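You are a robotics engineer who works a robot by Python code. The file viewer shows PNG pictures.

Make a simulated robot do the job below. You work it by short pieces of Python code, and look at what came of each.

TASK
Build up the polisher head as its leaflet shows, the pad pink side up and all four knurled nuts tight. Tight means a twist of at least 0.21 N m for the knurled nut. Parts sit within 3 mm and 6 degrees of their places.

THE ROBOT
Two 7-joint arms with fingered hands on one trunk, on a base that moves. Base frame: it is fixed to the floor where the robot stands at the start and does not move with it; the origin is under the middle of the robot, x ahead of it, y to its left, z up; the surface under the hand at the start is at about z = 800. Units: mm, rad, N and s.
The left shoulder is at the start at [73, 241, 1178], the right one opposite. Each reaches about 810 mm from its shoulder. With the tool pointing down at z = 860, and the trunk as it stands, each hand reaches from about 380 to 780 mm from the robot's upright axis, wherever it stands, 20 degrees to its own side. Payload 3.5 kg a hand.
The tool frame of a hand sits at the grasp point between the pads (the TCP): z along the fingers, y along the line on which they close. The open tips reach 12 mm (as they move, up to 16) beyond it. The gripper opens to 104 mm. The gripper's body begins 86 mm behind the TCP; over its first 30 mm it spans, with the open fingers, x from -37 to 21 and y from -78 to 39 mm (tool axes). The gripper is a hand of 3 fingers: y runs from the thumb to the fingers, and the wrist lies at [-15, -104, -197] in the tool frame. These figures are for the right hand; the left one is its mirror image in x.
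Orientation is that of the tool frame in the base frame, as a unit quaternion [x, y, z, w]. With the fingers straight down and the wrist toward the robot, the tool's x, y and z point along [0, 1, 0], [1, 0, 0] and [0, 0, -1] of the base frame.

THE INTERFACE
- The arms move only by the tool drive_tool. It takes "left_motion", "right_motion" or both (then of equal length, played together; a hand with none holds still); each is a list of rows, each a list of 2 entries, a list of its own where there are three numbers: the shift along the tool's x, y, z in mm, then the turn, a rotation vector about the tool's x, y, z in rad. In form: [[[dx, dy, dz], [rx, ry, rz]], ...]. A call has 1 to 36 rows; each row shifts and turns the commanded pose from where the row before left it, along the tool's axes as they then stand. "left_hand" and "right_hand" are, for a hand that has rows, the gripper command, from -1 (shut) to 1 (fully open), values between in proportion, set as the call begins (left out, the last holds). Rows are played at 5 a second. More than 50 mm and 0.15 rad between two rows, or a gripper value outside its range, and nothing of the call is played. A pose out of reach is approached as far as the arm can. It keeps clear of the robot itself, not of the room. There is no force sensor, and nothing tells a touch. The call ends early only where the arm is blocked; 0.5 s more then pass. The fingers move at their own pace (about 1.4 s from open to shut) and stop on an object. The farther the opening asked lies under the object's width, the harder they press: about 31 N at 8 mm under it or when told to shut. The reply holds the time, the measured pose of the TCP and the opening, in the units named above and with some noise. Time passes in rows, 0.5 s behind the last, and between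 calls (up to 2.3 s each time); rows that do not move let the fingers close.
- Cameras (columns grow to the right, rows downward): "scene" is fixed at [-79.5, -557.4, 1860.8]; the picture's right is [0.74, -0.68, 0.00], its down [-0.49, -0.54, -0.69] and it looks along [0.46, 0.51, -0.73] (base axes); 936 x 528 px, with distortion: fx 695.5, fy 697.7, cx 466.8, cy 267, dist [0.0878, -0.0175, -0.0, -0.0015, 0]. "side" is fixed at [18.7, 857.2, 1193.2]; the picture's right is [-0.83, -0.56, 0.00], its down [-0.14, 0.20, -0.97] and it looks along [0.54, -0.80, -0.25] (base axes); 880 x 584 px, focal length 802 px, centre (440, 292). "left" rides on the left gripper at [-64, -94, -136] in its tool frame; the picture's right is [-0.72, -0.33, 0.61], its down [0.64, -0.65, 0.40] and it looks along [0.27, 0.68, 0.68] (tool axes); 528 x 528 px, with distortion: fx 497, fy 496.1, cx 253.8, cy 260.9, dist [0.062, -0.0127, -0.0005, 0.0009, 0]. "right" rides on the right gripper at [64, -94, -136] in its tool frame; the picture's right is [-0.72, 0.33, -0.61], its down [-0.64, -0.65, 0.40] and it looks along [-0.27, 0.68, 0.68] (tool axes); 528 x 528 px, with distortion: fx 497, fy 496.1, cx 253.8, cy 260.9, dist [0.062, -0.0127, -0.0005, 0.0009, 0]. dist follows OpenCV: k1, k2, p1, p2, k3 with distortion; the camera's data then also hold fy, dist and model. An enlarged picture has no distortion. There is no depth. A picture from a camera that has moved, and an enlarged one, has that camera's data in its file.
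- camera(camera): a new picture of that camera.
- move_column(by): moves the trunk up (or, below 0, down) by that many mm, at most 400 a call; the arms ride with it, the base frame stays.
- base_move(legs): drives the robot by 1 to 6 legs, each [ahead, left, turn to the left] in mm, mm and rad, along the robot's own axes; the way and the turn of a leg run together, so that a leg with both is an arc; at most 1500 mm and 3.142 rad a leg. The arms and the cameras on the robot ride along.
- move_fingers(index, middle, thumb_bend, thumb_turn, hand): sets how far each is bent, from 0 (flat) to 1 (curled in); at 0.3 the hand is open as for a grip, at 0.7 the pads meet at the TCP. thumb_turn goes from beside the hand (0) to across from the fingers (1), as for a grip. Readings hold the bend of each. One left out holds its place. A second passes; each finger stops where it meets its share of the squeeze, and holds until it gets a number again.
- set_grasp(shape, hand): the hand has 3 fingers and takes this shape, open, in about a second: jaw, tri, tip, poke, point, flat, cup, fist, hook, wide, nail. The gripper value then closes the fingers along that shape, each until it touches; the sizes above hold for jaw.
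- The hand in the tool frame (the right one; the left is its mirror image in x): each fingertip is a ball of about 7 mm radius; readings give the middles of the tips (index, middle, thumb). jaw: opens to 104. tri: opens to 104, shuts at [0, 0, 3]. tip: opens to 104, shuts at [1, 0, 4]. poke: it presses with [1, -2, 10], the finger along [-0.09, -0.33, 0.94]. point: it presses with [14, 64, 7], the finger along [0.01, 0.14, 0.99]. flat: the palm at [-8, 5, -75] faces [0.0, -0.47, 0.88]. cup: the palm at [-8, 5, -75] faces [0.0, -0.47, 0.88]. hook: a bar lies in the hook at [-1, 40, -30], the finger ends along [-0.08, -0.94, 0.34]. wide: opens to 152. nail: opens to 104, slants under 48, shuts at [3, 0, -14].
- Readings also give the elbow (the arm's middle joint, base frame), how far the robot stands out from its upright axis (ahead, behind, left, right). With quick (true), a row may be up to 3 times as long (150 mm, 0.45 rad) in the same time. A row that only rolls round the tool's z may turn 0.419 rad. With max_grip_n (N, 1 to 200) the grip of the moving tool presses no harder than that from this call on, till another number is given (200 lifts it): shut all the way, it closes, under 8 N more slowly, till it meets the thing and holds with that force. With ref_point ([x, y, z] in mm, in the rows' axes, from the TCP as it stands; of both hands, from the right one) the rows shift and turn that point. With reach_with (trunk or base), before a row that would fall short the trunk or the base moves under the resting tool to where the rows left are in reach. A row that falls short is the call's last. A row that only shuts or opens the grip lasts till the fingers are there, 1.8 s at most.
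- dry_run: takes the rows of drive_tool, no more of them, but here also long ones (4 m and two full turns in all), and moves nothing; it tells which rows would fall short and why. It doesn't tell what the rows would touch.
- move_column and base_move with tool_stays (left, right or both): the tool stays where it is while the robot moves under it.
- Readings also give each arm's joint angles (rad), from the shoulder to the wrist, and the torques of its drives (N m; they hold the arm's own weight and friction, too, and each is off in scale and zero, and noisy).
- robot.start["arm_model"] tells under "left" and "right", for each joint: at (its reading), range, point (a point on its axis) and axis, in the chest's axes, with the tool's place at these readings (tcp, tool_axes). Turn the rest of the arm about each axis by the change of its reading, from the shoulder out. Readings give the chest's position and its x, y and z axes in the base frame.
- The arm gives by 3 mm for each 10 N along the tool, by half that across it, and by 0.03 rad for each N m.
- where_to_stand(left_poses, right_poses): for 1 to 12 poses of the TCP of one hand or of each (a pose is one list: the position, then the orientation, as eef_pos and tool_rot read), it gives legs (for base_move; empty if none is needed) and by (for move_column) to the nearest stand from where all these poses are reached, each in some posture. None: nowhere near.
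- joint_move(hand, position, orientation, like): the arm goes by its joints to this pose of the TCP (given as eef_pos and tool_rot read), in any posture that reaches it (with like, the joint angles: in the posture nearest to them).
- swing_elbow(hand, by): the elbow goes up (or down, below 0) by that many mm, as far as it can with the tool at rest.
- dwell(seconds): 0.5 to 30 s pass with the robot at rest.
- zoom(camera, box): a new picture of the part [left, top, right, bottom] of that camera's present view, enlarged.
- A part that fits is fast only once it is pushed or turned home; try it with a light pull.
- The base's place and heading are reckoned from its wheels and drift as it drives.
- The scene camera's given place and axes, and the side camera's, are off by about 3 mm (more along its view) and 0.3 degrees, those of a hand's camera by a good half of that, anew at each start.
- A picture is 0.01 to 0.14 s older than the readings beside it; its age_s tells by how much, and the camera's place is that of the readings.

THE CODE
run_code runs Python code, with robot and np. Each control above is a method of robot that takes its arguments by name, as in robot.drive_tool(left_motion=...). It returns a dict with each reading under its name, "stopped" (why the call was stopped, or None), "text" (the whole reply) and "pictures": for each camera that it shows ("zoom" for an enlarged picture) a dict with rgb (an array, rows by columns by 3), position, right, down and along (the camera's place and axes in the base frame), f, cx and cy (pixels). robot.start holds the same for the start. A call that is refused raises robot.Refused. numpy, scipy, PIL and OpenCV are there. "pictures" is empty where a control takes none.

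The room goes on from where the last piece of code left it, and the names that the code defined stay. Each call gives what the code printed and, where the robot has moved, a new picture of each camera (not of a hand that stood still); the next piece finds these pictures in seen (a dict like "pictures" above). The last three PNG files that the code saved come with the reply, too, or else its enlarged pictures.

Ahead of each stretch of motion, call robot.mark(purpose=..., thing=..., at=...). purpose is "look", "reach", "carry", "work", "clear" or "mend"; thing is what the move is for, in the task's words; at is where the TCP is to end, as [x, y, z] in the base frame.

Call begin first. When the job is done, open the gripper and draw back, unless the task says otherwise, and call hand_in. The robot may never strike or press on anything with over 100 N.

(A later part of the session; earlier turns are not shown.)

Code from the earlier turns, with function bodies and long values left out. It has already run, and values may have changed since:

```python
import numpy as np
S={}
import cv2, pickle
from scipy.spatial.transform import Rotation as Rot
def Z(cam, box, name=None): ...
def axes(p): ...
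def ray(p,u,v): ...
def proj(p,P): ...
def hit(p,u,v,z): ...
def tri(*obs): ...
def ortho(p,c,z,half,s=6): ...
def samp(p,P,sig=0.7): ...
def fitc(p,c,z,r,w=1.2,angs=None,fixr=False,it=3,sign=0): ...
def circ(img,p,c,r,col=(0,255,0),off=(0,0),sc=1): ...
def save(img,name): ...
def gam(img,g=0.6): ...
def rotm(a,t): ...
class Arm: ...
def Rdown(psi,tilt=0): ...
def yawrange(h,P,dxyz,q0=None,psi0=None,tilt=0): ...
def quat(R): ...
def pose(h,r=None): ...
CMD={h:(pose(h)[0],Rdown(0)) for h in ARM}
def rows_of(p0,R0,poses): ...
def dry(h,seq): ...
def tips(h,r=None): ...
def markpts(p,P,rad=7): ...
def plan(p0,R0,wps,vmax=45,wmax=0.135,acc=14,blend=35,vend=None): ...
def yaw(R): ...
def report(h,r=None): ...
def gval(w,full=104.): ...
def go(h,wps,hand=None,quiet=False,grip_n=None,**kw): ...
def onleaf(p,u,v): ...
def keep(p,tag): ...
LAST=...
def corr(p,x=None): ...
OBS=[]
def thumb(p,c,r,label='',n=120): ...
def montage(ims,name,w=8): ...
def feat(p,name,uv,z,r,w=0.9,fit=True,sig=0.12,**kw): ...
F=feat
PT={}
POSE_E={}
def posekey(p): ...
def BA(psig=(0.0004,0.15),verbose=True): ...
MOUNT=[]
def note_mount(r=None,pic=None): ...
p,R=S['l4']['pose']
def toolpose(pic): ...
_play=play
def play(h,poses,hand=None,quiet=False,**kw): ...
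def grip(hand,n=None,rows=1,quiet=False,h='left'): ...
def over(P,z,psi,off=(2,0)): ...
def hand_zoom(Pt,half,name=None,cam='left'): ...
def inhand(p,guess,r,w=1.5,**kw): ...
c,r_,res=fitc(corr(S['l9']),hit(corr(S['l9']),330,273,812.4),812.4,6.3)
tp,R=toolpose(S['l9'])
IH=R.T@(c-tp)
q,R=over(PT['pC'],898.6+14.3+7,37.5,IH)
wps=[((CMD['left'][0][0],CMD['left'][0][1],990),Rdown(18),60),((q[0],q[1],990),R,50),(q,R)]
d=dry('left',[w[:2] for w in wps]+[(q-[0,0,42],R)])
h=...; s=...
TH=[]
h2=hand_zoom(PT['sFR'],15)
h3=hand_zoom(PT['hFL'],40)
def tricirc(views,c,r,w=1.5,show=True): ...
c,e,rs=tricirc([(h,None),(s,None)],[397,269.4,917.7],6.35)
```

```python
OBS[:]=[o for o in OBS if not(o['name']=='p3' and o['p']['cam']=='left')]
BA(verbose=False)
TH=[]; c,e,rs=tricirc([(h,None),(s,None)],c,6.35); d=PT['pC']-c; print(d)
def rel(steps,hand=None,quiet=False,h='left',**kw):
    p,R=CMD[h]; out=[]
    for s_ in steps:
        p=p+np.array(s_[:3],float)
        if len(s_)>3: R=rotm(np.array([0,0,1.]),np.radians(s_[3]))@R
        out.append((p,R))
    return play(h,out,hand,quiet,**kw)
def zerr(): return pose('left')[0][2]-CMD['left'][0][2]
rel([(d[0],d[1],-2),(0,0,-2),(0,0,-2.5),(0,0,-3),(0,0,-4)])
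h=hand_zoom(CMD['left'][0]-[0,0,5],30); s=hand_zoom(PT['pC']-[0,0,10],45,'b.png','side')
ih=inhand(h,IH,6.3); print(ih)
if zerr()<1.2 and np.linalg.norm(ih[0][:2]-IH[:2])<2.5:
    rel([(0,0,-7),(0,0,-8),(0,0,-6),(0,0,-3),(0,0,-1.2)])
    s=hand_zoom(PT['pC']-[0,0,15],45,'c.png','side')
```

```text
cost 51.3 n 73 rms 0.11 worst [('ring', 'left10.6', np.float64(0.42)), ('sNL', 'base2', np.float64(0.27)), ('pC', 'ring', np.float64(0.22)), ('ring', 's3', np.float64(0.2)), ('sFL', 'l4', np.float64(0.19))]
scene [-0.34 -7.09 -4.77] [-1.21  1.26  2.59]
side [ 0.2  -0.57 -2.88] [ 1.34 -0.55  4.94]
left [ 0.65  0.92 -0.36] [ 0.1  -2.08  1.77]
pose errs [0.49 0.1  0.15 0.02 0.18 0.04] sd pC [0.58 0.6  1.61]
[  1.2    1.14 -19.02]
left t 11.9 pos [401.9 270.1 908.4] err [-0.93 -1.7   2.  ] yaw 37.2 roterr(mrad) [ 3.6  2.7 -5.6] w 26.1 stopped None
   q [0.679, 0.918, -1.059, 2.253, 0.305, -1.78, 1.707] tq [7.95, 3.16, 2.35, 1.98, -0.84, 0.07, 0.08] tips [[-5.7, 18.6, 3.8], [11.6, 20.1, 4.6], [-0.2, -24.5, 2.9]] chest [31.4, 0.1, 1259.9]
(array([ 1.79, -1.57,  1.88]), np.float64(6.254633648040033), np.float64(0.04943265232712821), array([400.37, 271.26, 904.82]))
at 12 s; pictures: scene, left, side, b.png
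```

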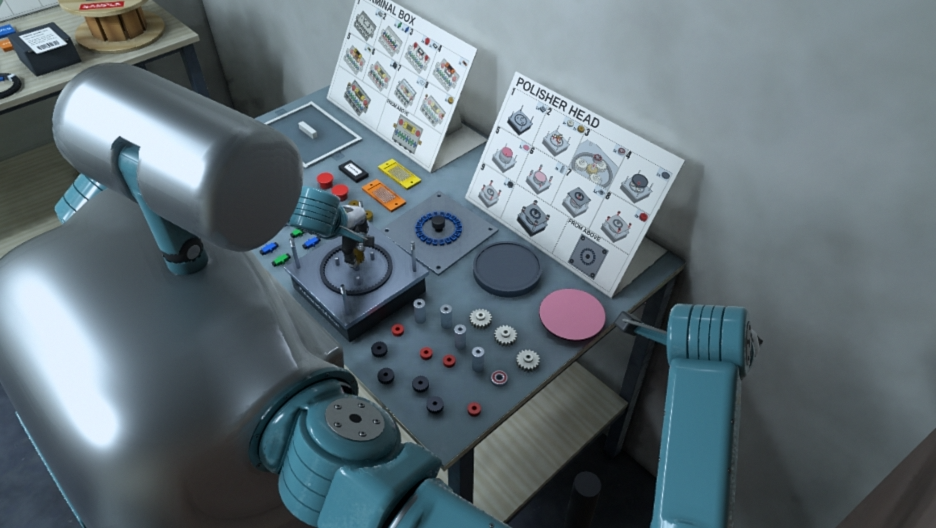

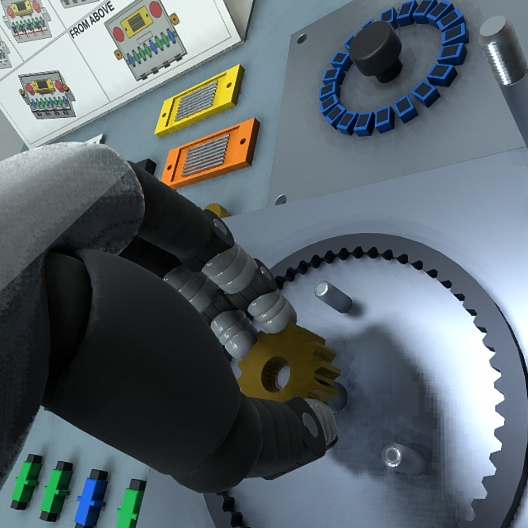

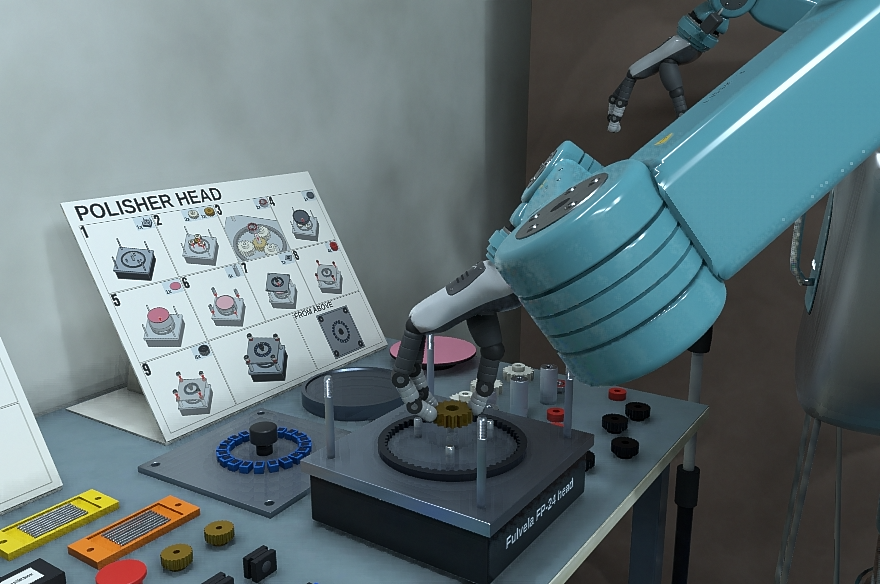

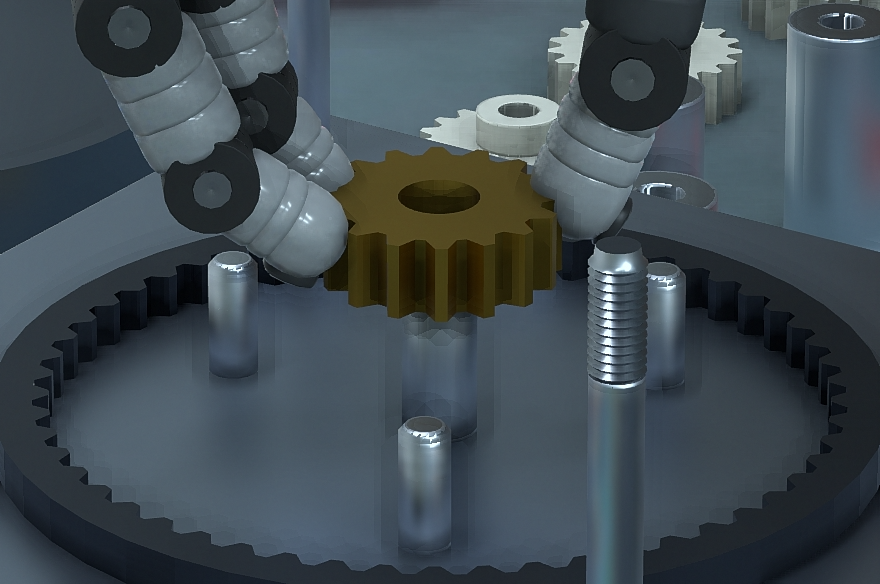

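```python
TH=[]; c2,e,rs=tricirc([(h,None),(s,None)],[399.3,271.3,904.5],6.35); print(c2,e,rs,c,PT['pC'],toolpose(h)[0],CMD['left'][0])
print(np.array([m[0] for m in MOUNT]))
montage(TH,'a.png')
```

```text
[400.13 271.45 904.24] [0.4 0.4] [np.float64(6.28), np.float64(6.46)] [398.48 270.09 917.22] [399.68 271.23 898.2 ] [402.7  270.78 906.7 ] [402.83 271.8  906.4 ]
[[ -63.49  -93.39 -135.88]
 [ -63.49  -93.89 -136.38]
 [ -64.3   -95.8  -136.62]
 [ -63.5   -94.42 -135.99]
 [ -63.3   -93.14 -134.19]]
at 12 s; pictures: a.png
```

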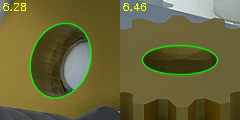

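```python
rel([(0,0,-5),(0,0,-8),(0,0,-7),(0,0,-4),(0,0,-1.6)])
s=hand_zoom(PT['pC']-[0,0,20],45,'a.png','side'); h=hand_zoom(CMD['left'][0]-[0,0,5],30)
TH=[]; c2,e,rs=tricirc([(h,None),(s,None)],[399.7,271.3,878.6],6.35); print(c2,e,rs)
q=corr(s)
for nm in ('p1','p2'):
    for z in (865,866): print(nm,z,proj(q,np.r_[PT[nm][:2]+4*np.array([-0.55,0.83]),z]))
```

```text
left t 13.3 pos [400.6 271.5 882.3] err [-2.23 -0.3   1.5 ] yaw 37.2 roterr(mrad) [ 3.6  2.7 -5.6] w 26.2 stopped None
   q [0.635, 0.904, -1.086, 2.197, 0.248, -1.717, 1.721] tq [7.48, 4.4, 2.12, 2.22, -0.61, -0.17, 0.08] tips [[-5.7, 18.6, 3.8], [11.6, 20.1, 4.6], [-0.2, -24.5, 2.9]] chest [31.5, 0.0, 1259.9]
[399.7  271.78 878.7 ] [0.31 0.31] [np.float64(6.05), np.float64(6.39)]
p1 865 [233.78 321.32]
p1 866 [233.72 315.56]
p2 865 [425.01 497.58]
p2 866 [425.01 491.39]
at 13 s; pictures: scene, left, side, a.png
```

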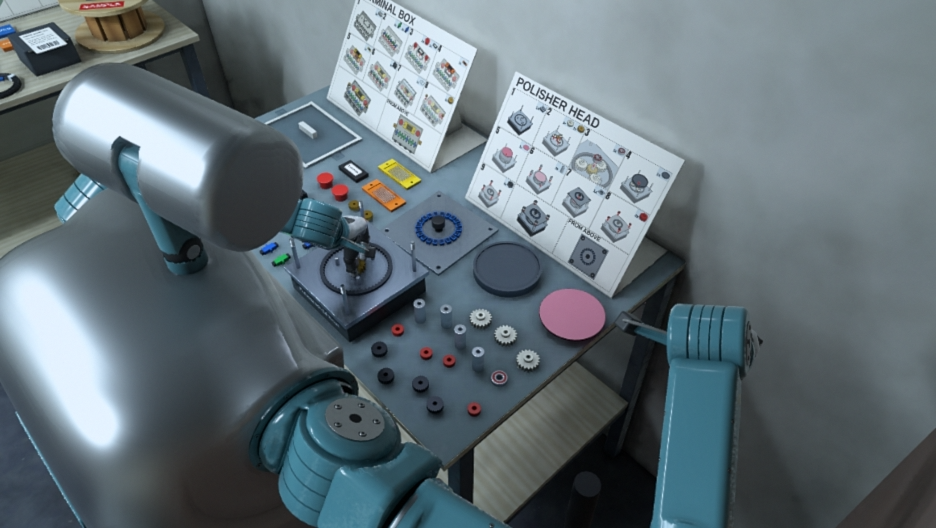

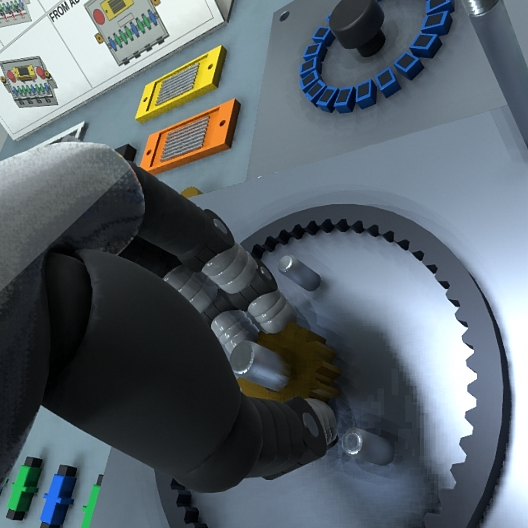

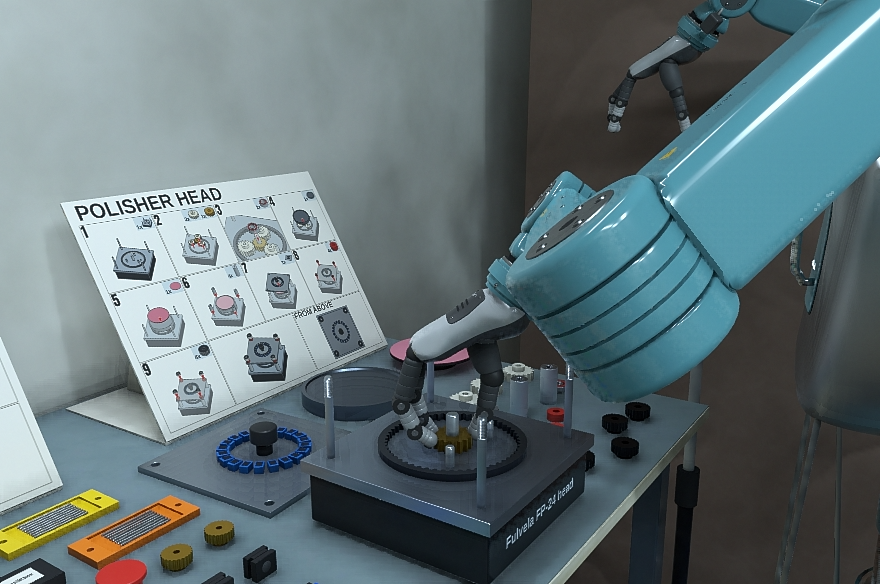

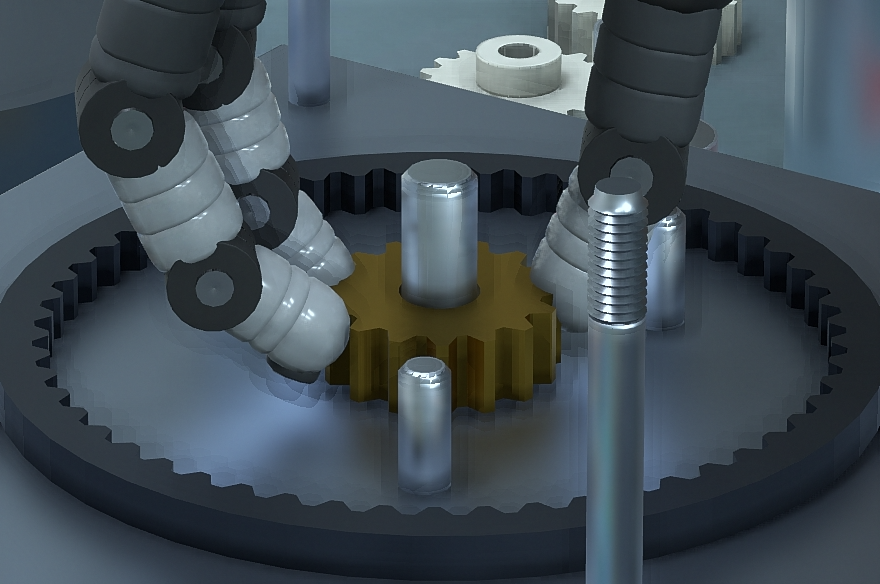

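```python
TZ=PT['g1'][2]-19.0; PZ=865.5
def reach(P,z,psi,w,thing,pre=35,top=985,off=(2.3,-1.0),lift=None,blend=60,w0=None):
    q,R=over(P,z,psi,off); p0,R0=CMD['left']
    wps=[((p0[0],p0[1],max(top,p0[2]+1)),R0,lift or 45),((q[0],q[1],top),R,blend),(q+[0,0,pre],R)]
    return q,R,wps
q,R,wps=reach(PT['g1'],TZ+13.3,47,54,'white gear')
qp,Rp=over(PT['p1'],882,85)
d=dry('left',[w[:2] for w in wps]+[(q,R),(q+[0,0,170],R),(qp+[0,0,100],Rp),(qp,Rp)]); print(d['text'])
if 'short' not in d['text']:
    robot.mark(purpose='clear',thing='gold sun gear',at=(CMD['left'][0]+[0,0,25]).tolist())
    rel([(0,0,0),(0,0,0),(0,0,3),(0,0,10),(0,0,16)],hand=gval(41))
    robot.mark(purpose='reach',thing='white gear 1',at=q.tolist())
    go('left',wps,hand=gval(54))
    h=hand_zoom(PT['g1'],50,'a.png'); s=hand_zoom(PT['pC']-[0,0,20],45,'b.png','side')
```

```text
every row is in reach
left fingertips at the last pose, as now bent (base frame): [[448.0, 288.0, 879.0], [431.0, 291.0, 879.0], [438.0, 247.0, 880.0]]
left t 15.5 pos [403.2 270.9 910.3] err [ 0.37 -0.9   0.5 ] yaw 37.7 roterr(mrad) [0.  0.  3.3] w 40.0 stopped None
   q [0.693, 0.92, -1.066, 2.258, 0.314, -1.792, 1.719] tq [7.98, 3.62, 2.41, 2.41, -0.57, 0.05, 0.03] tips [[-6.4, 28.0, 4.5], [10.9, 27.4, 4.0], [0.3, -28.6, 2.8]] chest [31.5, 0.1, 1259.7]
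left t 18.6 pos [523.8  49.  849.2] err [-2.8  -0.3   1.71] yaw 47.1 roterr(mrad) [-2.6 -1.1  1.4] w 52.8 stopped None
   q [1.285, 0.028, -1.773, 1.18, 0.728, -1.578, 2.152] tq [14.78, -1.83, 2.42, 0.34, -0.49, -0.24, 0.03] tips [[-5.9, 33.7, 3.7], [11.2, 34.3, 4.2], [-0.9, -34.9, 2.6]] chest [31.3, 0.2, 1259.9]
at 19 s; pictures: scene, left, side, a.png, b.png
```

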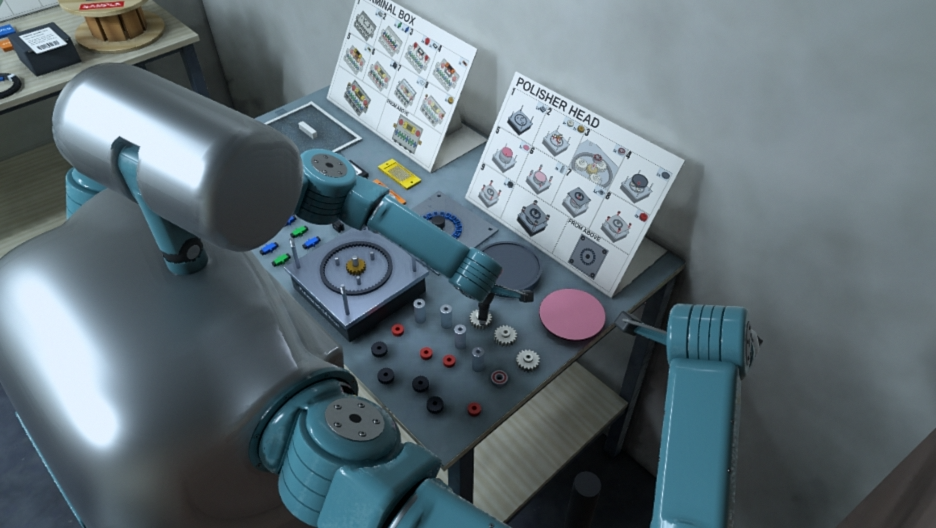

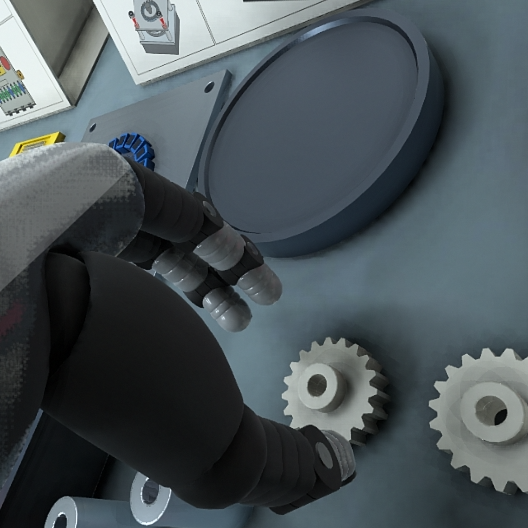

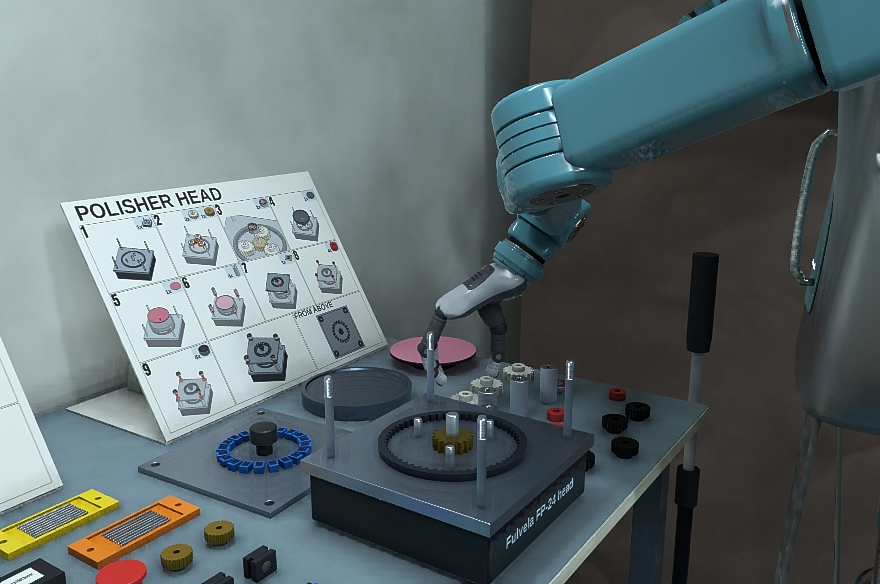

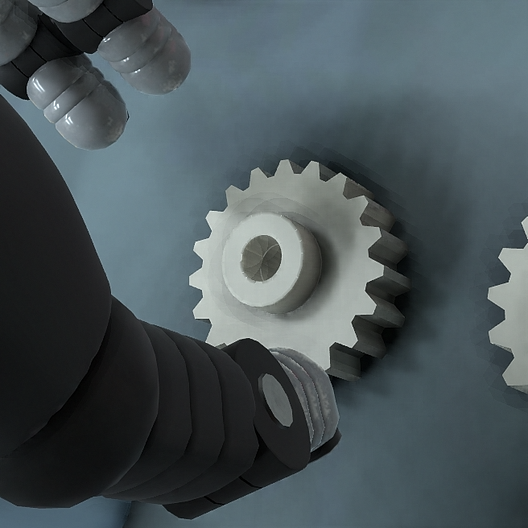

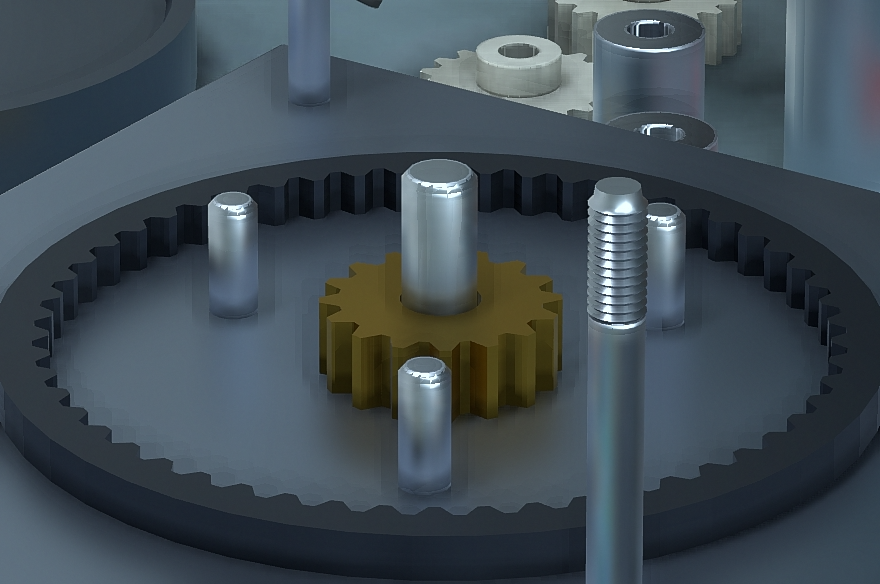

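```python
TH=[]
def addobs(name,half,r,w=1.5,sig=.12,**kw):
    p=hand_zoom(PT[name],half); return F(p,name,PT[name],PT[name][2],r,w=w,sig=sig,**kw)
print(F(h,'g1',PT['g1'],PT['g1'][2],9,w=2)[0]-PT['g1'])
print(addobs('g2',20,9,w=2)[0]-PT['g2'],addobs('hFR',20,5,w=2)[0]-PT['hFR'],addobs('hFL',30,5,w=2.5,sig=.25)[0]-PT['hFL'])
print(addobs('platen',90,71,w=2,angs=np.r_[100:270:3],sig=.3)[0]-PT['platen'])
BA(psig=(0.0008,0.4),verbose=False); print({k:np.r_[v[:3]*1000,v[3:]].round(2).tolist() for k,v in POSE_E.items()})
print({k:PT[k] for k in ('pC','p1','g1')})
montage(TH,'c.png')
def locate(p,c,r,w=2,**kw):
    cc,rr,res=fitc(corr(p),c,c[2],r,w=w,**kw); TH.append(thumb(corr(p),cc,rr,'%.2f'%rr)); return cc,rr,res
def descend(h,c,z,off=(2.3,-1.0),thing=''):
    """h: hand picture at the present pose, c: part centre seen in it; go down so that it lies at off in the hand"""
    tp,R=toolpose(h); want=np.array([c[0],c[1],z])-R@np.array([off[0],off[1],0]); d=want-tp
    print('descend by',d); q=CMD['left'][0]+d
    robot.mark(purpose='reach',thing=thing,at=q.tolist())
    go('left',[(q+[0,0,min(20,-d[2]*.6)],CMD['left'][1],8),(q,CMD['left'][1])],acc=9,quiet=True)
TZ=PT['g1'][2]-19.0
c,rr,res=locate(h,PT['g1'],9)
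descend(h,c,TZ+13.6,thing='white gear 1')
grip(-1,15)
h=hand_zoom(PT['g1'],32,'a.png'); c,rr,res=locate(h,c,9,w=3,it=5); tp,R=toolpose(h); IH=R.T@(c-tp); print(c,rr,res,tp,IH)
```

```text
[1.19 1.22 0.  ]
[1.43 1.02 0.  ] [1.74 2.26 0.  ] [1.66 3.85 0.  ]
[1.53 1.61 0.  ]
cost 40.3 n 78 rms 0.1 worst [('ring', 'left10.6', np.float64(0.33)), ('sNL', 'base2', np.float64(0.26)), ('pC', 'ring', np.float64(0.23)), ('hFL', 'left18.6', np.float64(0.22)), ('ring', 's3', np.float64(0.2))]
scene [-0.14 -5.55 -3.46] [-0.27  0.61  2.78]
side [-0.12  0.96 -2.48] [2.51 0.08 4.01]
left [1.5  0.9  0.65] [-0.6  -1.09  1.8 ]
pose errs [0.38 0.47 0.28 0.14 0.39 0.12] sd pC [0.76 0.72 1.62]
{(np.float64(326.7), np.float64(270.3), np.float64(1286.1)): [0.7, -0.16, 0.04, 0.06, 0.58, -0.17], (np.float64(327.3), np.float64(271.8), np.float64(1365.3)): [-0.42, -0.03, 0.37, 0.13, -0.22, 0.0], (np.float64(453.3), np.float64(64.0), np.float64(1014.7)): [0.1, 0.28, -0.01, -0.11, -0.05, -0.12], (np.float64(364.7), np.float64(161.1), np.float64(1055.6)): [0.04, 0.72, 0.18, -0.19, -0.21, 0.16], (np.float64(456.1), np.float64(56.2), np.float64(950.3)): [-0.41, 0.09, -0.0, -0.12, -0.56, 0.12], (np.float64(507.5), np.float64(-62.4), np.float64(984.4)): [0.1, -0.82, -0.54, 0.2, 0.4, 0.03]}
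{'pC': array([398.94, 272.19, 898.14]), 'p1': array([438.34, 272.25, 884.23]), 'g1': array([523.88,  51.22, 818.2 ])}
descend by [  1.67   1.25 -35.82]
left t 21.1 pos [526.3  50.7 813. ] err [-1.97  0.15  1.32] yaw 47.1 roterr(mrad) [-2.6 -1.1  1.4] w 32.9 stopped None
   q [1.215, -0.012, -1.792, 1.052, 0.684, -1.496, 2.136] tq [13.71, -1.92, 1.9, 0.45, -0.58, -0.16, 0.08] tips [[-6.2, 20.6, 4.1], [10.8, 22.1, 4.9], [-0.3, -27.3, 3.0]] chest [31.4, 0.1, 1259.9]
[523.01  51.48 818.2 ] 10.523122203556193 0.19315779755691714 [525.62  49.3  812.59] [ 3.38 -0.19 -5.61]
at 21 s; pictures: scene, left, side, c.png, a.png
```

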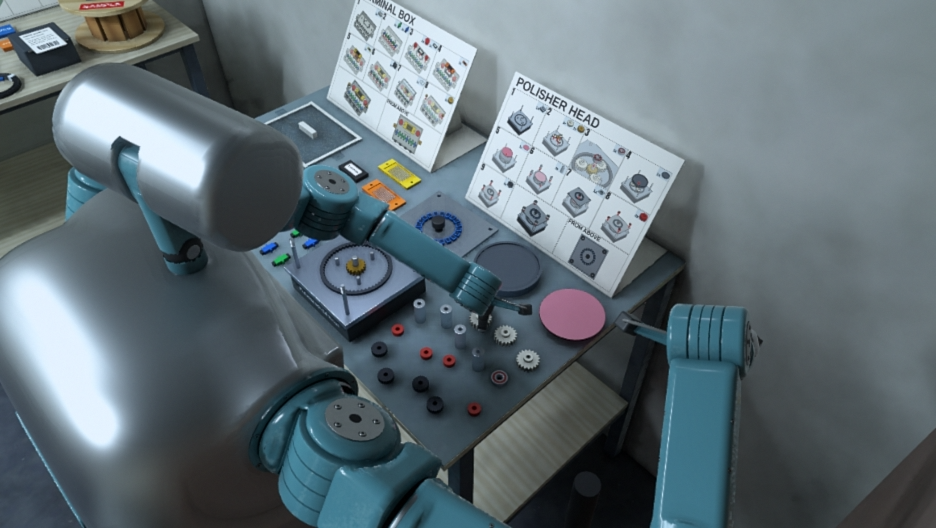

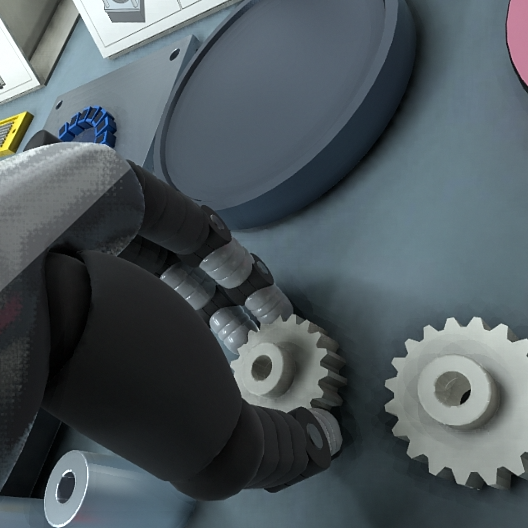

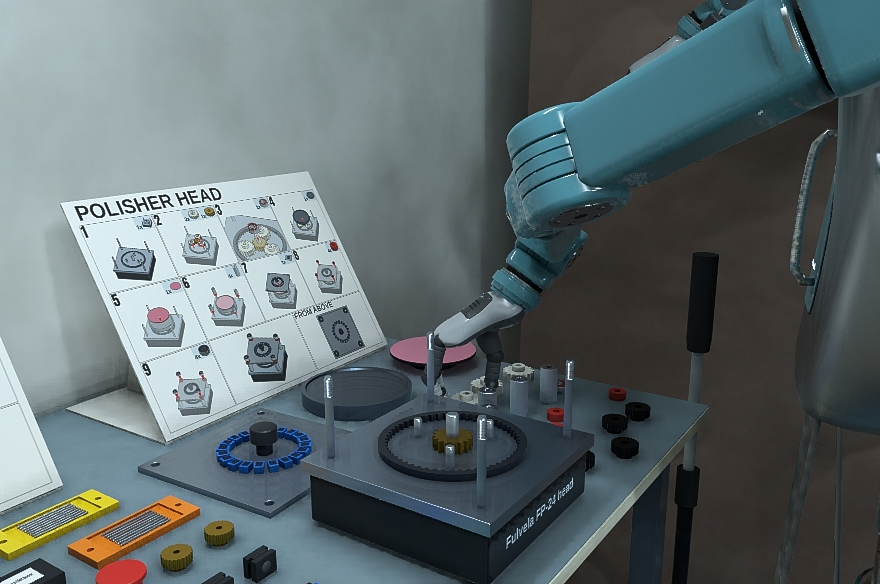

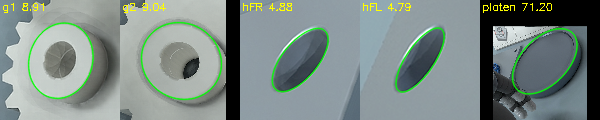

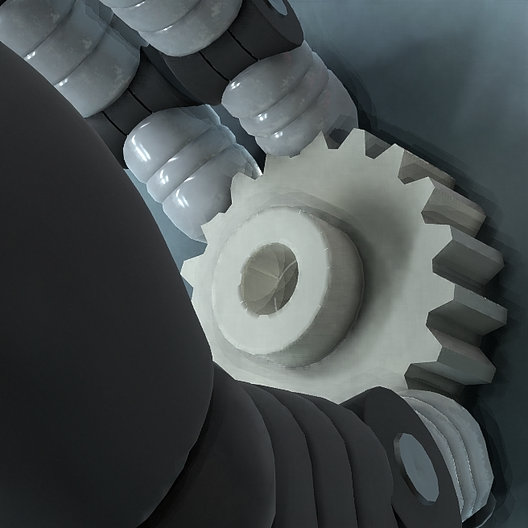

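```python
TH=[]
c,rr,res=locate(h,hit(corr(h),270,279,PT['g1'][2]),4.35,w=1); tp,R=toolpose(h); IH=R.T@(c-tp); print(c,rr,res,IH)
def carry(target,zbot,psi,ih,hgt,thing,zend,top=990,blend=(60,50),gap=6):
    """ih: tool-frame centre of the part's top; hgt: its height; stop with its bottom gap over zbot"""
    q,R=over(target,zbot+gap+hgt+ih[2],psi,ih); p0,R0=CMD['left']; q=q+BIAS
    top=max(top,q[2]+10)
    wps=[((p0[0],p0[1],top),R0,blend[0]),((q[0],q[1],top),R,blend[1]),(q,R)]
    d=dry('left',[w[:2] for w in wps]+[((q[0],q[1],zend),R)])
    if 'short' in d['text']: print(d['text']); raise RuntimeError('short')
    robot.mark(purpose='carry',thing=thing,at=[q[0],q[1],zend]); go('left',wps)
BIAS=np.array([1.2,0.8,0.0])
def look(ih,r,name='a.png',half=40,sides=('side',),w=1.5,angs=None):
    global h,s
    h=hand_zoom(CMD['left'][0]+CMD['left'][1]@ih-[0,0,10],half); tp,R=toolpose(h)
    a,rr,res,c0=inhand(h,ih,r,w=w,angs=angs)
    ss=[hand_zoom(c0-[0,0,18],half,None,cm) for cm in sides]; s=ss[0]
    c,e,rs=tricirc([(h,angs)]+[(x,None) for x in ss],c0,r,w=w)
    print('part',c,'res',e,'r',np.array(rs),'inhand',R.T@(c-tp),'hand only',c0,'tool err',tp-CMD['left'][0])
    ims=[]
    for x in [h]+ss:
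        img=x['rgb'].copy(); circ(img,corr(x),c,r); ims.append(cv2.resize(img,None,fx=440/img.shape[0],fy=440/img.shape[0],interpolation=cv2.INTER_AREA))
    save(np.hstack(ims),name); return c
carry(PT['p1'],PT['p1'][2],85,IH,19,'white gear 1',880)
c=look(IH,4.35); print('to pin',PT['p1']-c)
```

```text
[522.43  49.9  818.2 ] 4.401064446186214 0.03874683012155188 [ 2.72 -1.74 -5.61]
left t 24.4 pos [442.1 273.9 904.2] err [-0.3  -0.65  0.58] yaw 85.0 roterr(mrad) [ 6.  -0.3 -0.8] w 32.1 stopped None
   q [1.581, 0.62, -2.016, 1.798, 1.133, -1.714, 2.759] tq [13.03, 0.45, 2.5, 0.34, -0.39, -0.29, 0.03] tips [[-6.8, 19.7, 4.4], [10.8, 22.1, 4.9], [-0.3, -27.3, 3.0]] chest [29.8, -0.1, 1263.7]
part [438.07 271.21 912.74] res [0.04 0.04] r [4.37 3.51] inhand [ 2.65 -1.98 -6.05] hand only [437.84 271.5  912.31] tool err [-1.54 -1.58  3.07]
to pin [  0.27   1.05 -28.51]
at 24 s; pictures: scene, left, side, a.png
```

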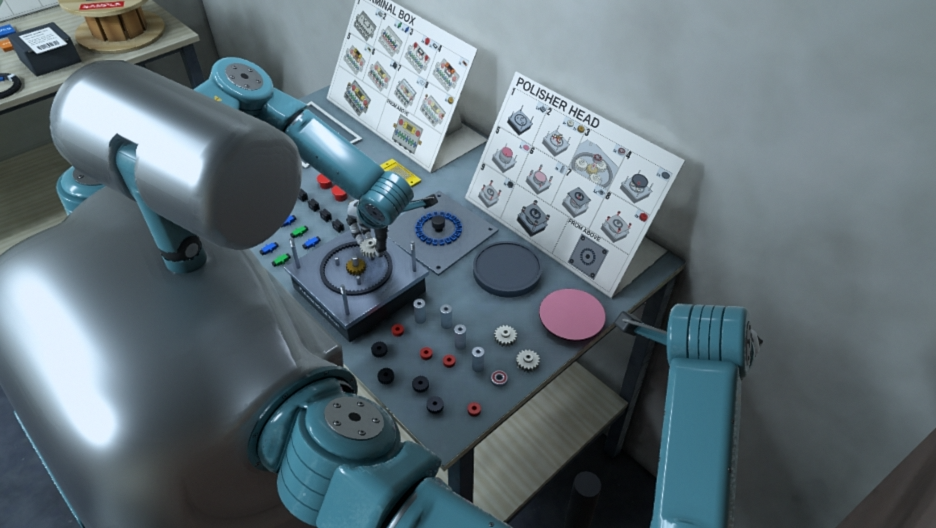

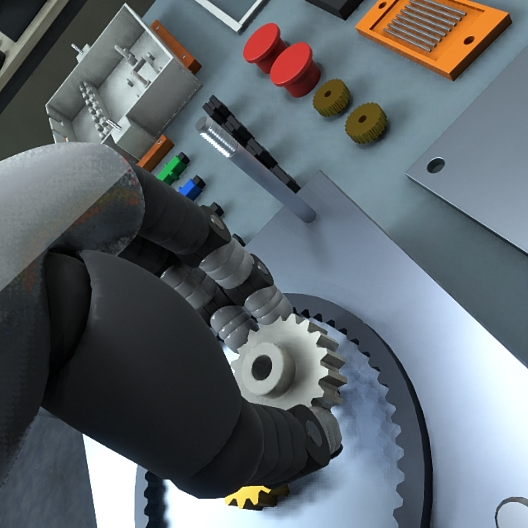

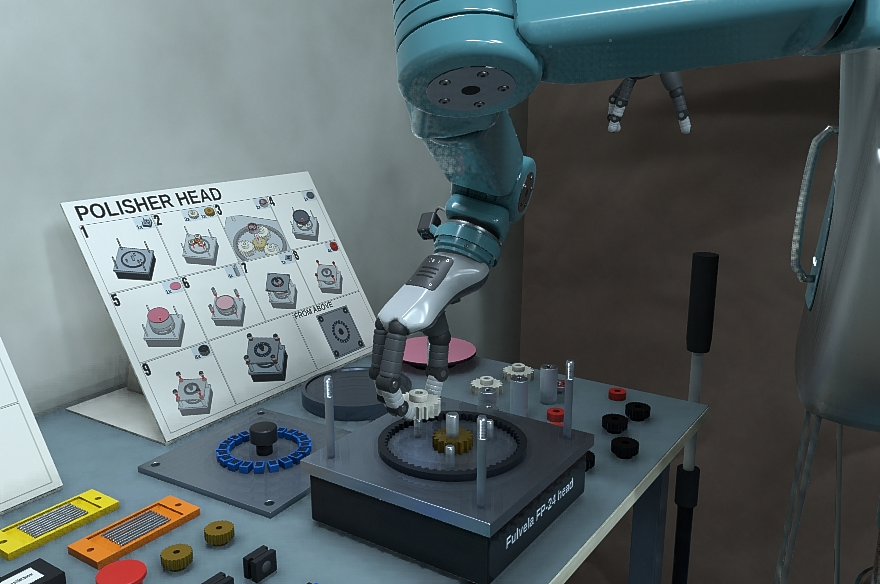

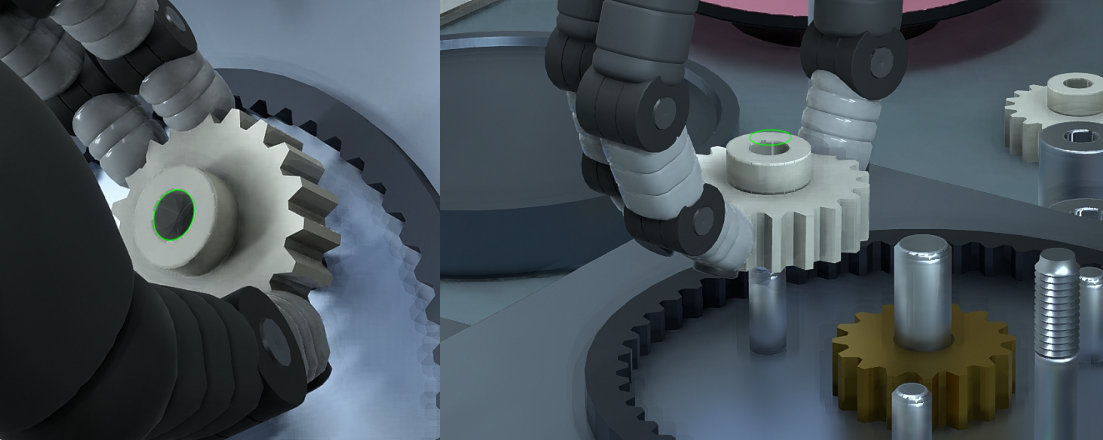

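```python
def searchc(q,c,r,rng=3.0,angs=None,step=0.35,polar=True):
    """coarse search for a horizontal circle, shifted across the line of sight"""
    A=axes(q); th=np.radians(np.arange(0,360,10) if angs is None else np.array(angs)); U=np.stack([np.cos(th),np.sin(th),0*th],1)
    g=np.arange(-rng,rng+1e-6,step); C=(np.array(c)+g[:,None,None]*A[0]+g[None,:,None]*A[1]).reshape(-1,3)
    I1=samp(q,C[:,None]+U*(r+.45),1.0);I0=samp(q,C[:,None]+U*(r-.45),1.0); D=I1-I0
    D=np.sign(D)*np.sqrt(abs(D))
    sc=np.linalg.norm(D.mean(1),axis=1)+0.5*np.linalg.norm(D,axis=2).mean(1) if polar else np.linalg.norm(D,axis=2).mean(1)
    b=C[sc.argmax()]; return hit(q,*proj(q,b),c[2])
def find(q,c,r,rng=3.0,angs=None,fixr=False,polar=True,label=''):
    c1=searchc(q,c,r,rng,angs,polar=polar); cc,rr,res=fitc(q,c1,c1[2],r,w=0.6,angs=angs,fixr=fixr); TH.append(thumb(q,cc,rr,label+' %.2f'%rr)); return cc,rr,res
def visible(q,P,m=15):
    uv=proj(q,P); H,W=q['rgb'].shape[:2]; return (uv[...,0]>m)&(uv[...,0]<W-m)&(uv[...,1]>m)&(uv[...,1]<H-m)
MASK=np.zeros((528,528),np.uint8); cv2.fillPoly(MASK,[np.array([(0,135),(125,135),(235,210),(300,300),(360,350),(355,470),(300,515),(180,515),(30,420),(0,480)])],1)
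def free(full,P):
    uv=np.atleast_2d(proj(full,P)); ok=(uv>8).all(1)&(uv<520).all(1); i=np.clip(uv.astype(int),0,527); return ok&(MASK[i[:,1],i[:,0]]==0)
KNOWN={}
def register(feats):
    """feats: list of (centre, radius); gives the shift to add to the hand camera's place"""
    full=dict(robot.camera(camera='left')['pictures']['left']); full['cam']='left'; fq=corr(full); rows=[];rhs=[];out=[]
    for nm,(c,r) in feats.items():
        c=np.array(c,float); an=np.arange(0,360,3); th=np.radians(an); ring=c+r*np.stack([np.cos(th),np.sin(th),0*th],1); ok=free(fq,ring)
        if (r<12 and not ok.all()) or ok.mean()<0.25: continue
        p=hand_zoom(ring[ok].mean(0),max(12,np.ptp(ring[ok],axis=0).max()*.62)); q=corr(p); ok&=visible(q,ring,6)
        cc,rr,res=find(q,c,r,3.0,an[ok],fixr=True,polar=r<12,label=nm)
        o,d=ray(q,*proj(q,cc)); M=np.eye(3)-np.outer(d,d); w=1/(0.12+0.0006*np.linalg.norm(c-o)+res)
        rows.append(M*w); rhs.append(M@(c-o)*w); out.append((nm,M,c-o,round(res,2)))
    rows.append(np.eye(3)/1.5); rhs.append(np.zeros(3)); t=np.linalg.lstsq(np.vstack(rows),np.concatenate(rhs),rcond=None)[0]
    print('register',t,[(n,np.linalg.norm(M@(v-t)).round(2),res) for n,M,v,res in out]); return t
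def basefeats(*extra):
    f={'ring':(PT['ring'],70.0)}; f.update({k:(PT[k],3.0) for k in ('sFL','sFR','sNL','sNR')}); f.update({k:(PT[k],4.9) for k in extra}); return f
def look(ih,r,feats,name='a.png',half=38,cams=('side',),angs=None,rs=None,hangs=None):
    global h,s,TH,TP
    TH=[]; t=register(feats)
    h=hand_zoom(CMD['left'][0]+CMD['left'][1]@ih-[0,0,8],half); tp,R=toolpose(h); tp=tp+t; q=corr(h); q['position']=q['position']+t
    c0,rr,res=find(q,tp+R@ih,r,3.0,hangs,label='hand'); ob=[(q,*proj(q,c0))]; qs=[q]
    for cm in cams:
        s=hand_zoom(c0-[0,0,18],half,None,cm); q=corr(s); cc,rr,res=find(q,c0,rs or r,2.5,angs,label=cm); ob.append((q,*proj(q,cc))); qs.append(q)
    c,e=tri(*ob) if cams else (c0,0); TP=tp
    print('part',c,'res',e,'inhand',R.T@(c-tp),'hand only',c0,'tool err',tp-CMD['left'][0])
    ims=[]
    for q in qs:
        img=q['rgb'].copy(); circ(img,q,c,r); ims.append(cv2.resize(img,None,fx=400/img.shape[0],fy=400/img.shape[0],interpolation=cv2.INTER_AREA))
    top=np.hstack(ims); bot=np.hstack(TH); W=max(top.shape[1],bot.shape[1]); pad=lambda a:np.pad(a,((0,0),(0,W-a.shape[1]),(0,0)))
    save(np.vstack([pad(top),pad(bot)]),name); return c
c=look(IH,4.35,basefeats('hNL'),cams=('side','scene')); print('to pin',PT['p1']-c)
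```

```text
register [0.28 1.03 1.82] [('ring', np.float64(0.69), np.float64(0.11)), ('sFL', np.float64(1.96), np.float64(0.29)), ('hNL', np.float64(2.72), np.float64(0.2))]
part [438.63 273.05 912.1 ] res [1.39 1.83 1.91] inhand [ 2.43 -1.15 -3.58] hand only [438.13 272.55 914.13] tool err [-1.26 -0.55  4.9 ]
to pin [ -0.29  -0.8  -27.87]
at 24 s; pictures: a.png
```

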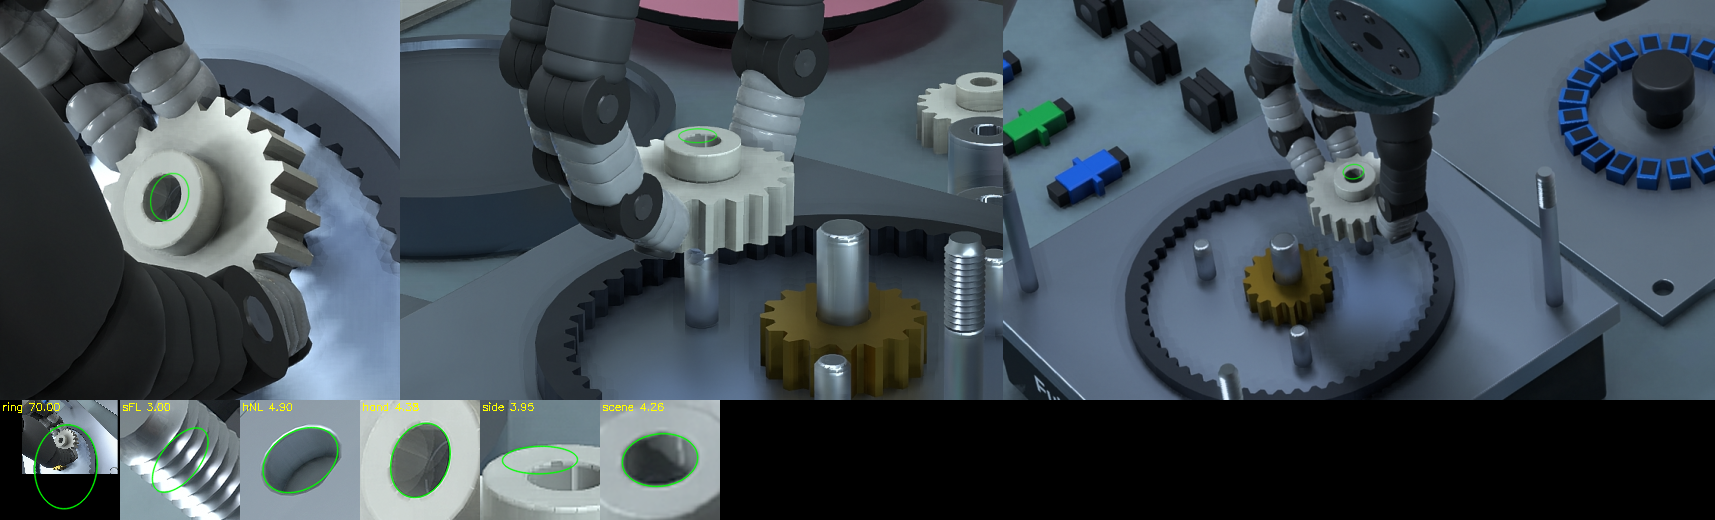

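```python
TH=[]
s=hand_zoom([438,272,895],38,None,'side'); sc=hand_zoom([438,272,895],38,None,'scene')
c1,_,_=find(corr(s),np.array([438,272,910.]),4.35,3); c2,_,_=find(corr(sc),np.array([438,272,910.]),4.35,3)
c,e=tri((corr(s),*proj(corr(s),c1)),(corr(sc),*proj(corr(sc),c2))); print(c,e,'to pin',PT['p1']-c)
p=hand_zoom(PT['sFL'],20); q=corr(p); img=p['rgb'].copy(); circ(img,q,PT['sFL'],3)
cs,_,_=find(q,PT['sFL'],3,6); print('sFL',cs-PT['sFL'],(cs-PT['sFL'])@axes(q).T)
p2=hand_zoom(PT['hNL'],20); q2=corr(p2); cs,_,_=find(q2,PT['hNL'],4.9,6); print('hNL',cs-PT['hNL'],(cs-PT['hNL'])@axes(q).T)
q3=corr(h); cs,_,_=find(q3,c,4.35,5); print('gear',cs-c,(cs-c)@axes(q).T, p['age_s'],p['position'],h['position'])
print(np.array([m[0] for m in MOUNT])); print(LAST['text'])
save(img,'b.png'); montage(TH,'a.png')
```

```text
[438.08 271.85 910.66] [0.06 0.06] to pin [  0.25   0.4  -26.43]
sFL [  1.96 -12.15   0.  ] [ 6.02  5.84 -9.01]
hNL [0.15 0.73 0.  ] [-0.18 -0.54  0.49]
gear [-0.98  0.89  0.  ] [-1.02  0.15  0.84] 0.028 [ 496.6  173.1 1042.1] [ 496.6  173.1 1042.1]
[[ -63.49  -93.39 -135.88]
 [ -63.49  -93.89 -136.38]
 [ -64.3   -95.8  -136.62]
 [ -63.5   -94.42 -135.99]
 [ -63.3   -93.14 -134.19]
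 [ -64.61  -93.39 -135.79]
 [ -64.28  -92.83 -134.93]
 [ -64.18  -95.66 -135.23]
 [ -63.11  -94.79 -138.49]]
clock: 24.4
left_eef_pos: [442.1, 273.9, 904.2]
left_tool_rot: [0.044, 0.999, 0.003, 0.0]
left_gripper_width: 32.1
left_shape: jaw
left_bend: [0.6, 0.59, 0.56, 1.0]
left_fingertips: [[-6.8, 19.7, 4.4], [10.8, 22.1, 4.9], [-0.3, -27.3, 3.0]]
left_joint angles: [1.581, 0.62, -2.016, 1.798, 1.133, -1.714, 2.759]
left_joint torques: [13.03, 0.45, 2.5, 0.34, -0.39, -0.29, 0.03]
left_elbow: [311.5, 394.8, 1230.7]
right_eef_pos: [468.5, -400.5, 1131.6]
right_tool_rot: [0.707, 0.707, 0.0, 0.0]
right_gripper_width: 103.4
right_shape: jaw
right_bend: [0.3, 0.3, 0.3, 0.97]
right_fingertips: [[6.4, 58.0, 2.2], [-10.5, 59.2, 3.8], [0.6, -59.2, 2.1]]
right_joint angles: [1.171, 1.396, -0.799, 1.991, 1.272, -1.319, 0.562]
right_joint torques: [5.69, 3.5, 8.27, 1.13, -0.43, 0.61, 0.06]
right_elbow: [124.6, -534.4, 1247.0]
left joints allow a turn about the tool's z of: [2.094, -0.524]
trunk travel left (down, up): [-355.0, 399.0]
robot x, y, heading: [-0.9, 0.7, 0.003]
stands out: [544.0, 240.0, 467.0, 602.0]
chest position: [29.8, -0.1, 1263.7]
chest axes: [[0.9963, 0.0, -0.0858], [0.0, 1.0, 0.0001], [0.0858, -0.0001, 0.9963]]
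at 24 s; pictures: b.png, a.png
```

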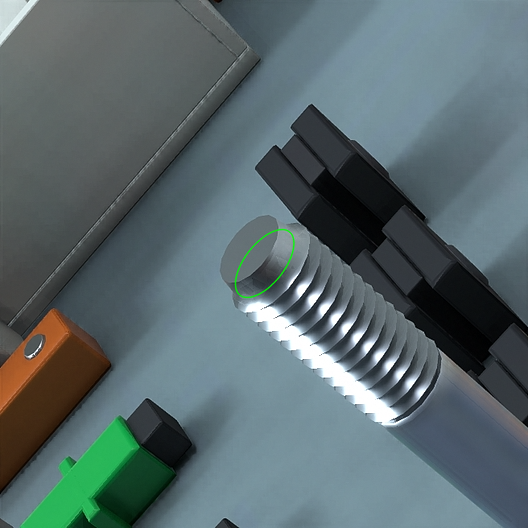

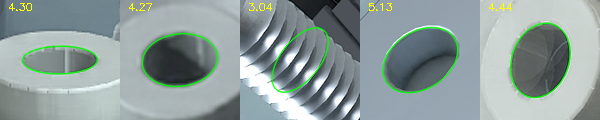

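```python
def steps_down(d,gap,total,slow=5.0):
    """lateral fix first, slow over the tip of the pin, then on"""
    st=[(d[0],d[1],-max(gap-4,0.5))]; z=-st[0][2]
    while z<min(gap+slow,total)-1e-6:
        k=min(2.5,total-z); st.append((0,0,-k)); z+=k
    rest=total-z
    if rest>0.2:
        n=max(int(np.ceil(rest/7.)),1)+(1 if rest>6 else 0); w=np.sin(np.pi*(np.arange(n)+1)/(n+1.2))**.7; w=w/w.sum()*rest
        st+=[(0,0,-x) for x in w]
    return st
def fixed_view(c,r,cams=('side','scene'),rng=3.0,half=38,name=None,angs=(None,None),rs=None,quiet=False):
    global TH
    TH=[]; ob=[]; qs=[]
    for i,cm in enumerate(cams):
        q=corr(hand_zoom(np.array(c)-[0,0,12],half,None,cm)); cc,rr,res=find(q,np.array(c,float),r,rng,angs[i],label=cm); ob.append((q,*proj(q,cc))); qs.append(q)
    c2,e=tri(*ob)
    if not quiet: print('part',c2,'res',e)
    if name:
        ims=[]
        for q in qs:
            img=q['rgb'].copy(); circ(img,q,c2,r); H,W=img.shape[:2]; img=img[:,W//2-H*6//10:W//2+H*6//10] if W>H*1.2 else img
            ims.append(cv2.resize(img,(int(img.shape[1]*360/H),360),interpolation=cv2.INTER_AREA))
        while len(TH)<3: TH.append(np.zeros_like(TH[0]))
        save(np.hstack(ims+[np.vstack(TH[:3])]),name)
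    return c2,e
d=PT['p1']-c; gap=c[2]-19-PT['p1'][2]; total=c[2]-19-PZ-4.0
rel(steps_down(d,gap,total))
c2,e=fixed_view(np.r_[PT['p1'][:2],c[2]-total],4.35,name='a.png')
if abs(c2[2]-(c[2]-total))<1.5:
    robot.mark(purpose='clear',thing='white gear 1',at=(CMD['left'][0]+[0,0,25]).tolist())
    rel([(0,0,0),(0,0,1),(0,0,4),(0,0,10),(0,0,16)],hand=gval(46),quiet=True)
    q,R,wps=reach(PT['g2'],TZ+13.6,15.5,54,'white gear 2'); wps=[(w[0]+BIAS,)+tuple(w[1:]) for w in wps]
    robot.mark(purpose='reach',thing='white gear 2',at=q.tolist())
    go('left',wps,hand=gval(54))
    fixed_view(np.r_[PT['p1'][:2],PZ+19],9,name='b.png',rng=1.5)
```

```text
left t 26.5 pos [441.8 276.  881.2] err [-0.85  1.05 -0.26] yaw 85.0 roterr(mrad) [ 4.1  1.8 -0.8] w 32.0 stopped None
   q [1.531, 0.604, -2.026, 1.752, 1.096, -1.677, 2.761] tq [12.44, 0.45, 2.3, -0.43, -0.55, -0.63, 0.09] tips [[-6.8, 19.9, 4.3], [10.8, 22.1, 4.9], [-0.3, -27.3, 3.0]] chest [29.7, -0.3, 1263.7]
part [438.81 272.55 888.4 ] res [0.08 0.08]
left t 32.5 pos [531.1 -13.1 852.2] err [-1.83 -1.23  4.4 ] yaw 15.4 roterr(mrad) [-1.2 -1.6 -2.3] w 52.5 stopped None
   q [1.428, -0.024, -2.007, 1.241, 0.778, -1.216, 1.901] tq [13.72, -0.73, 2.24, -0.61, -0.71, 0.03, 0.03] tips [[-6.6, 34.0, 3.5], [10.6, 33.9, 4.4], [0.6, -35.5, 3.1]] chest [32.0, 0.1, 1261.6]
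part [438.33 272.58 884.11] res [0.04 0.04]
at 33 s; pictures: scene, left, side, a.png, b.png
```

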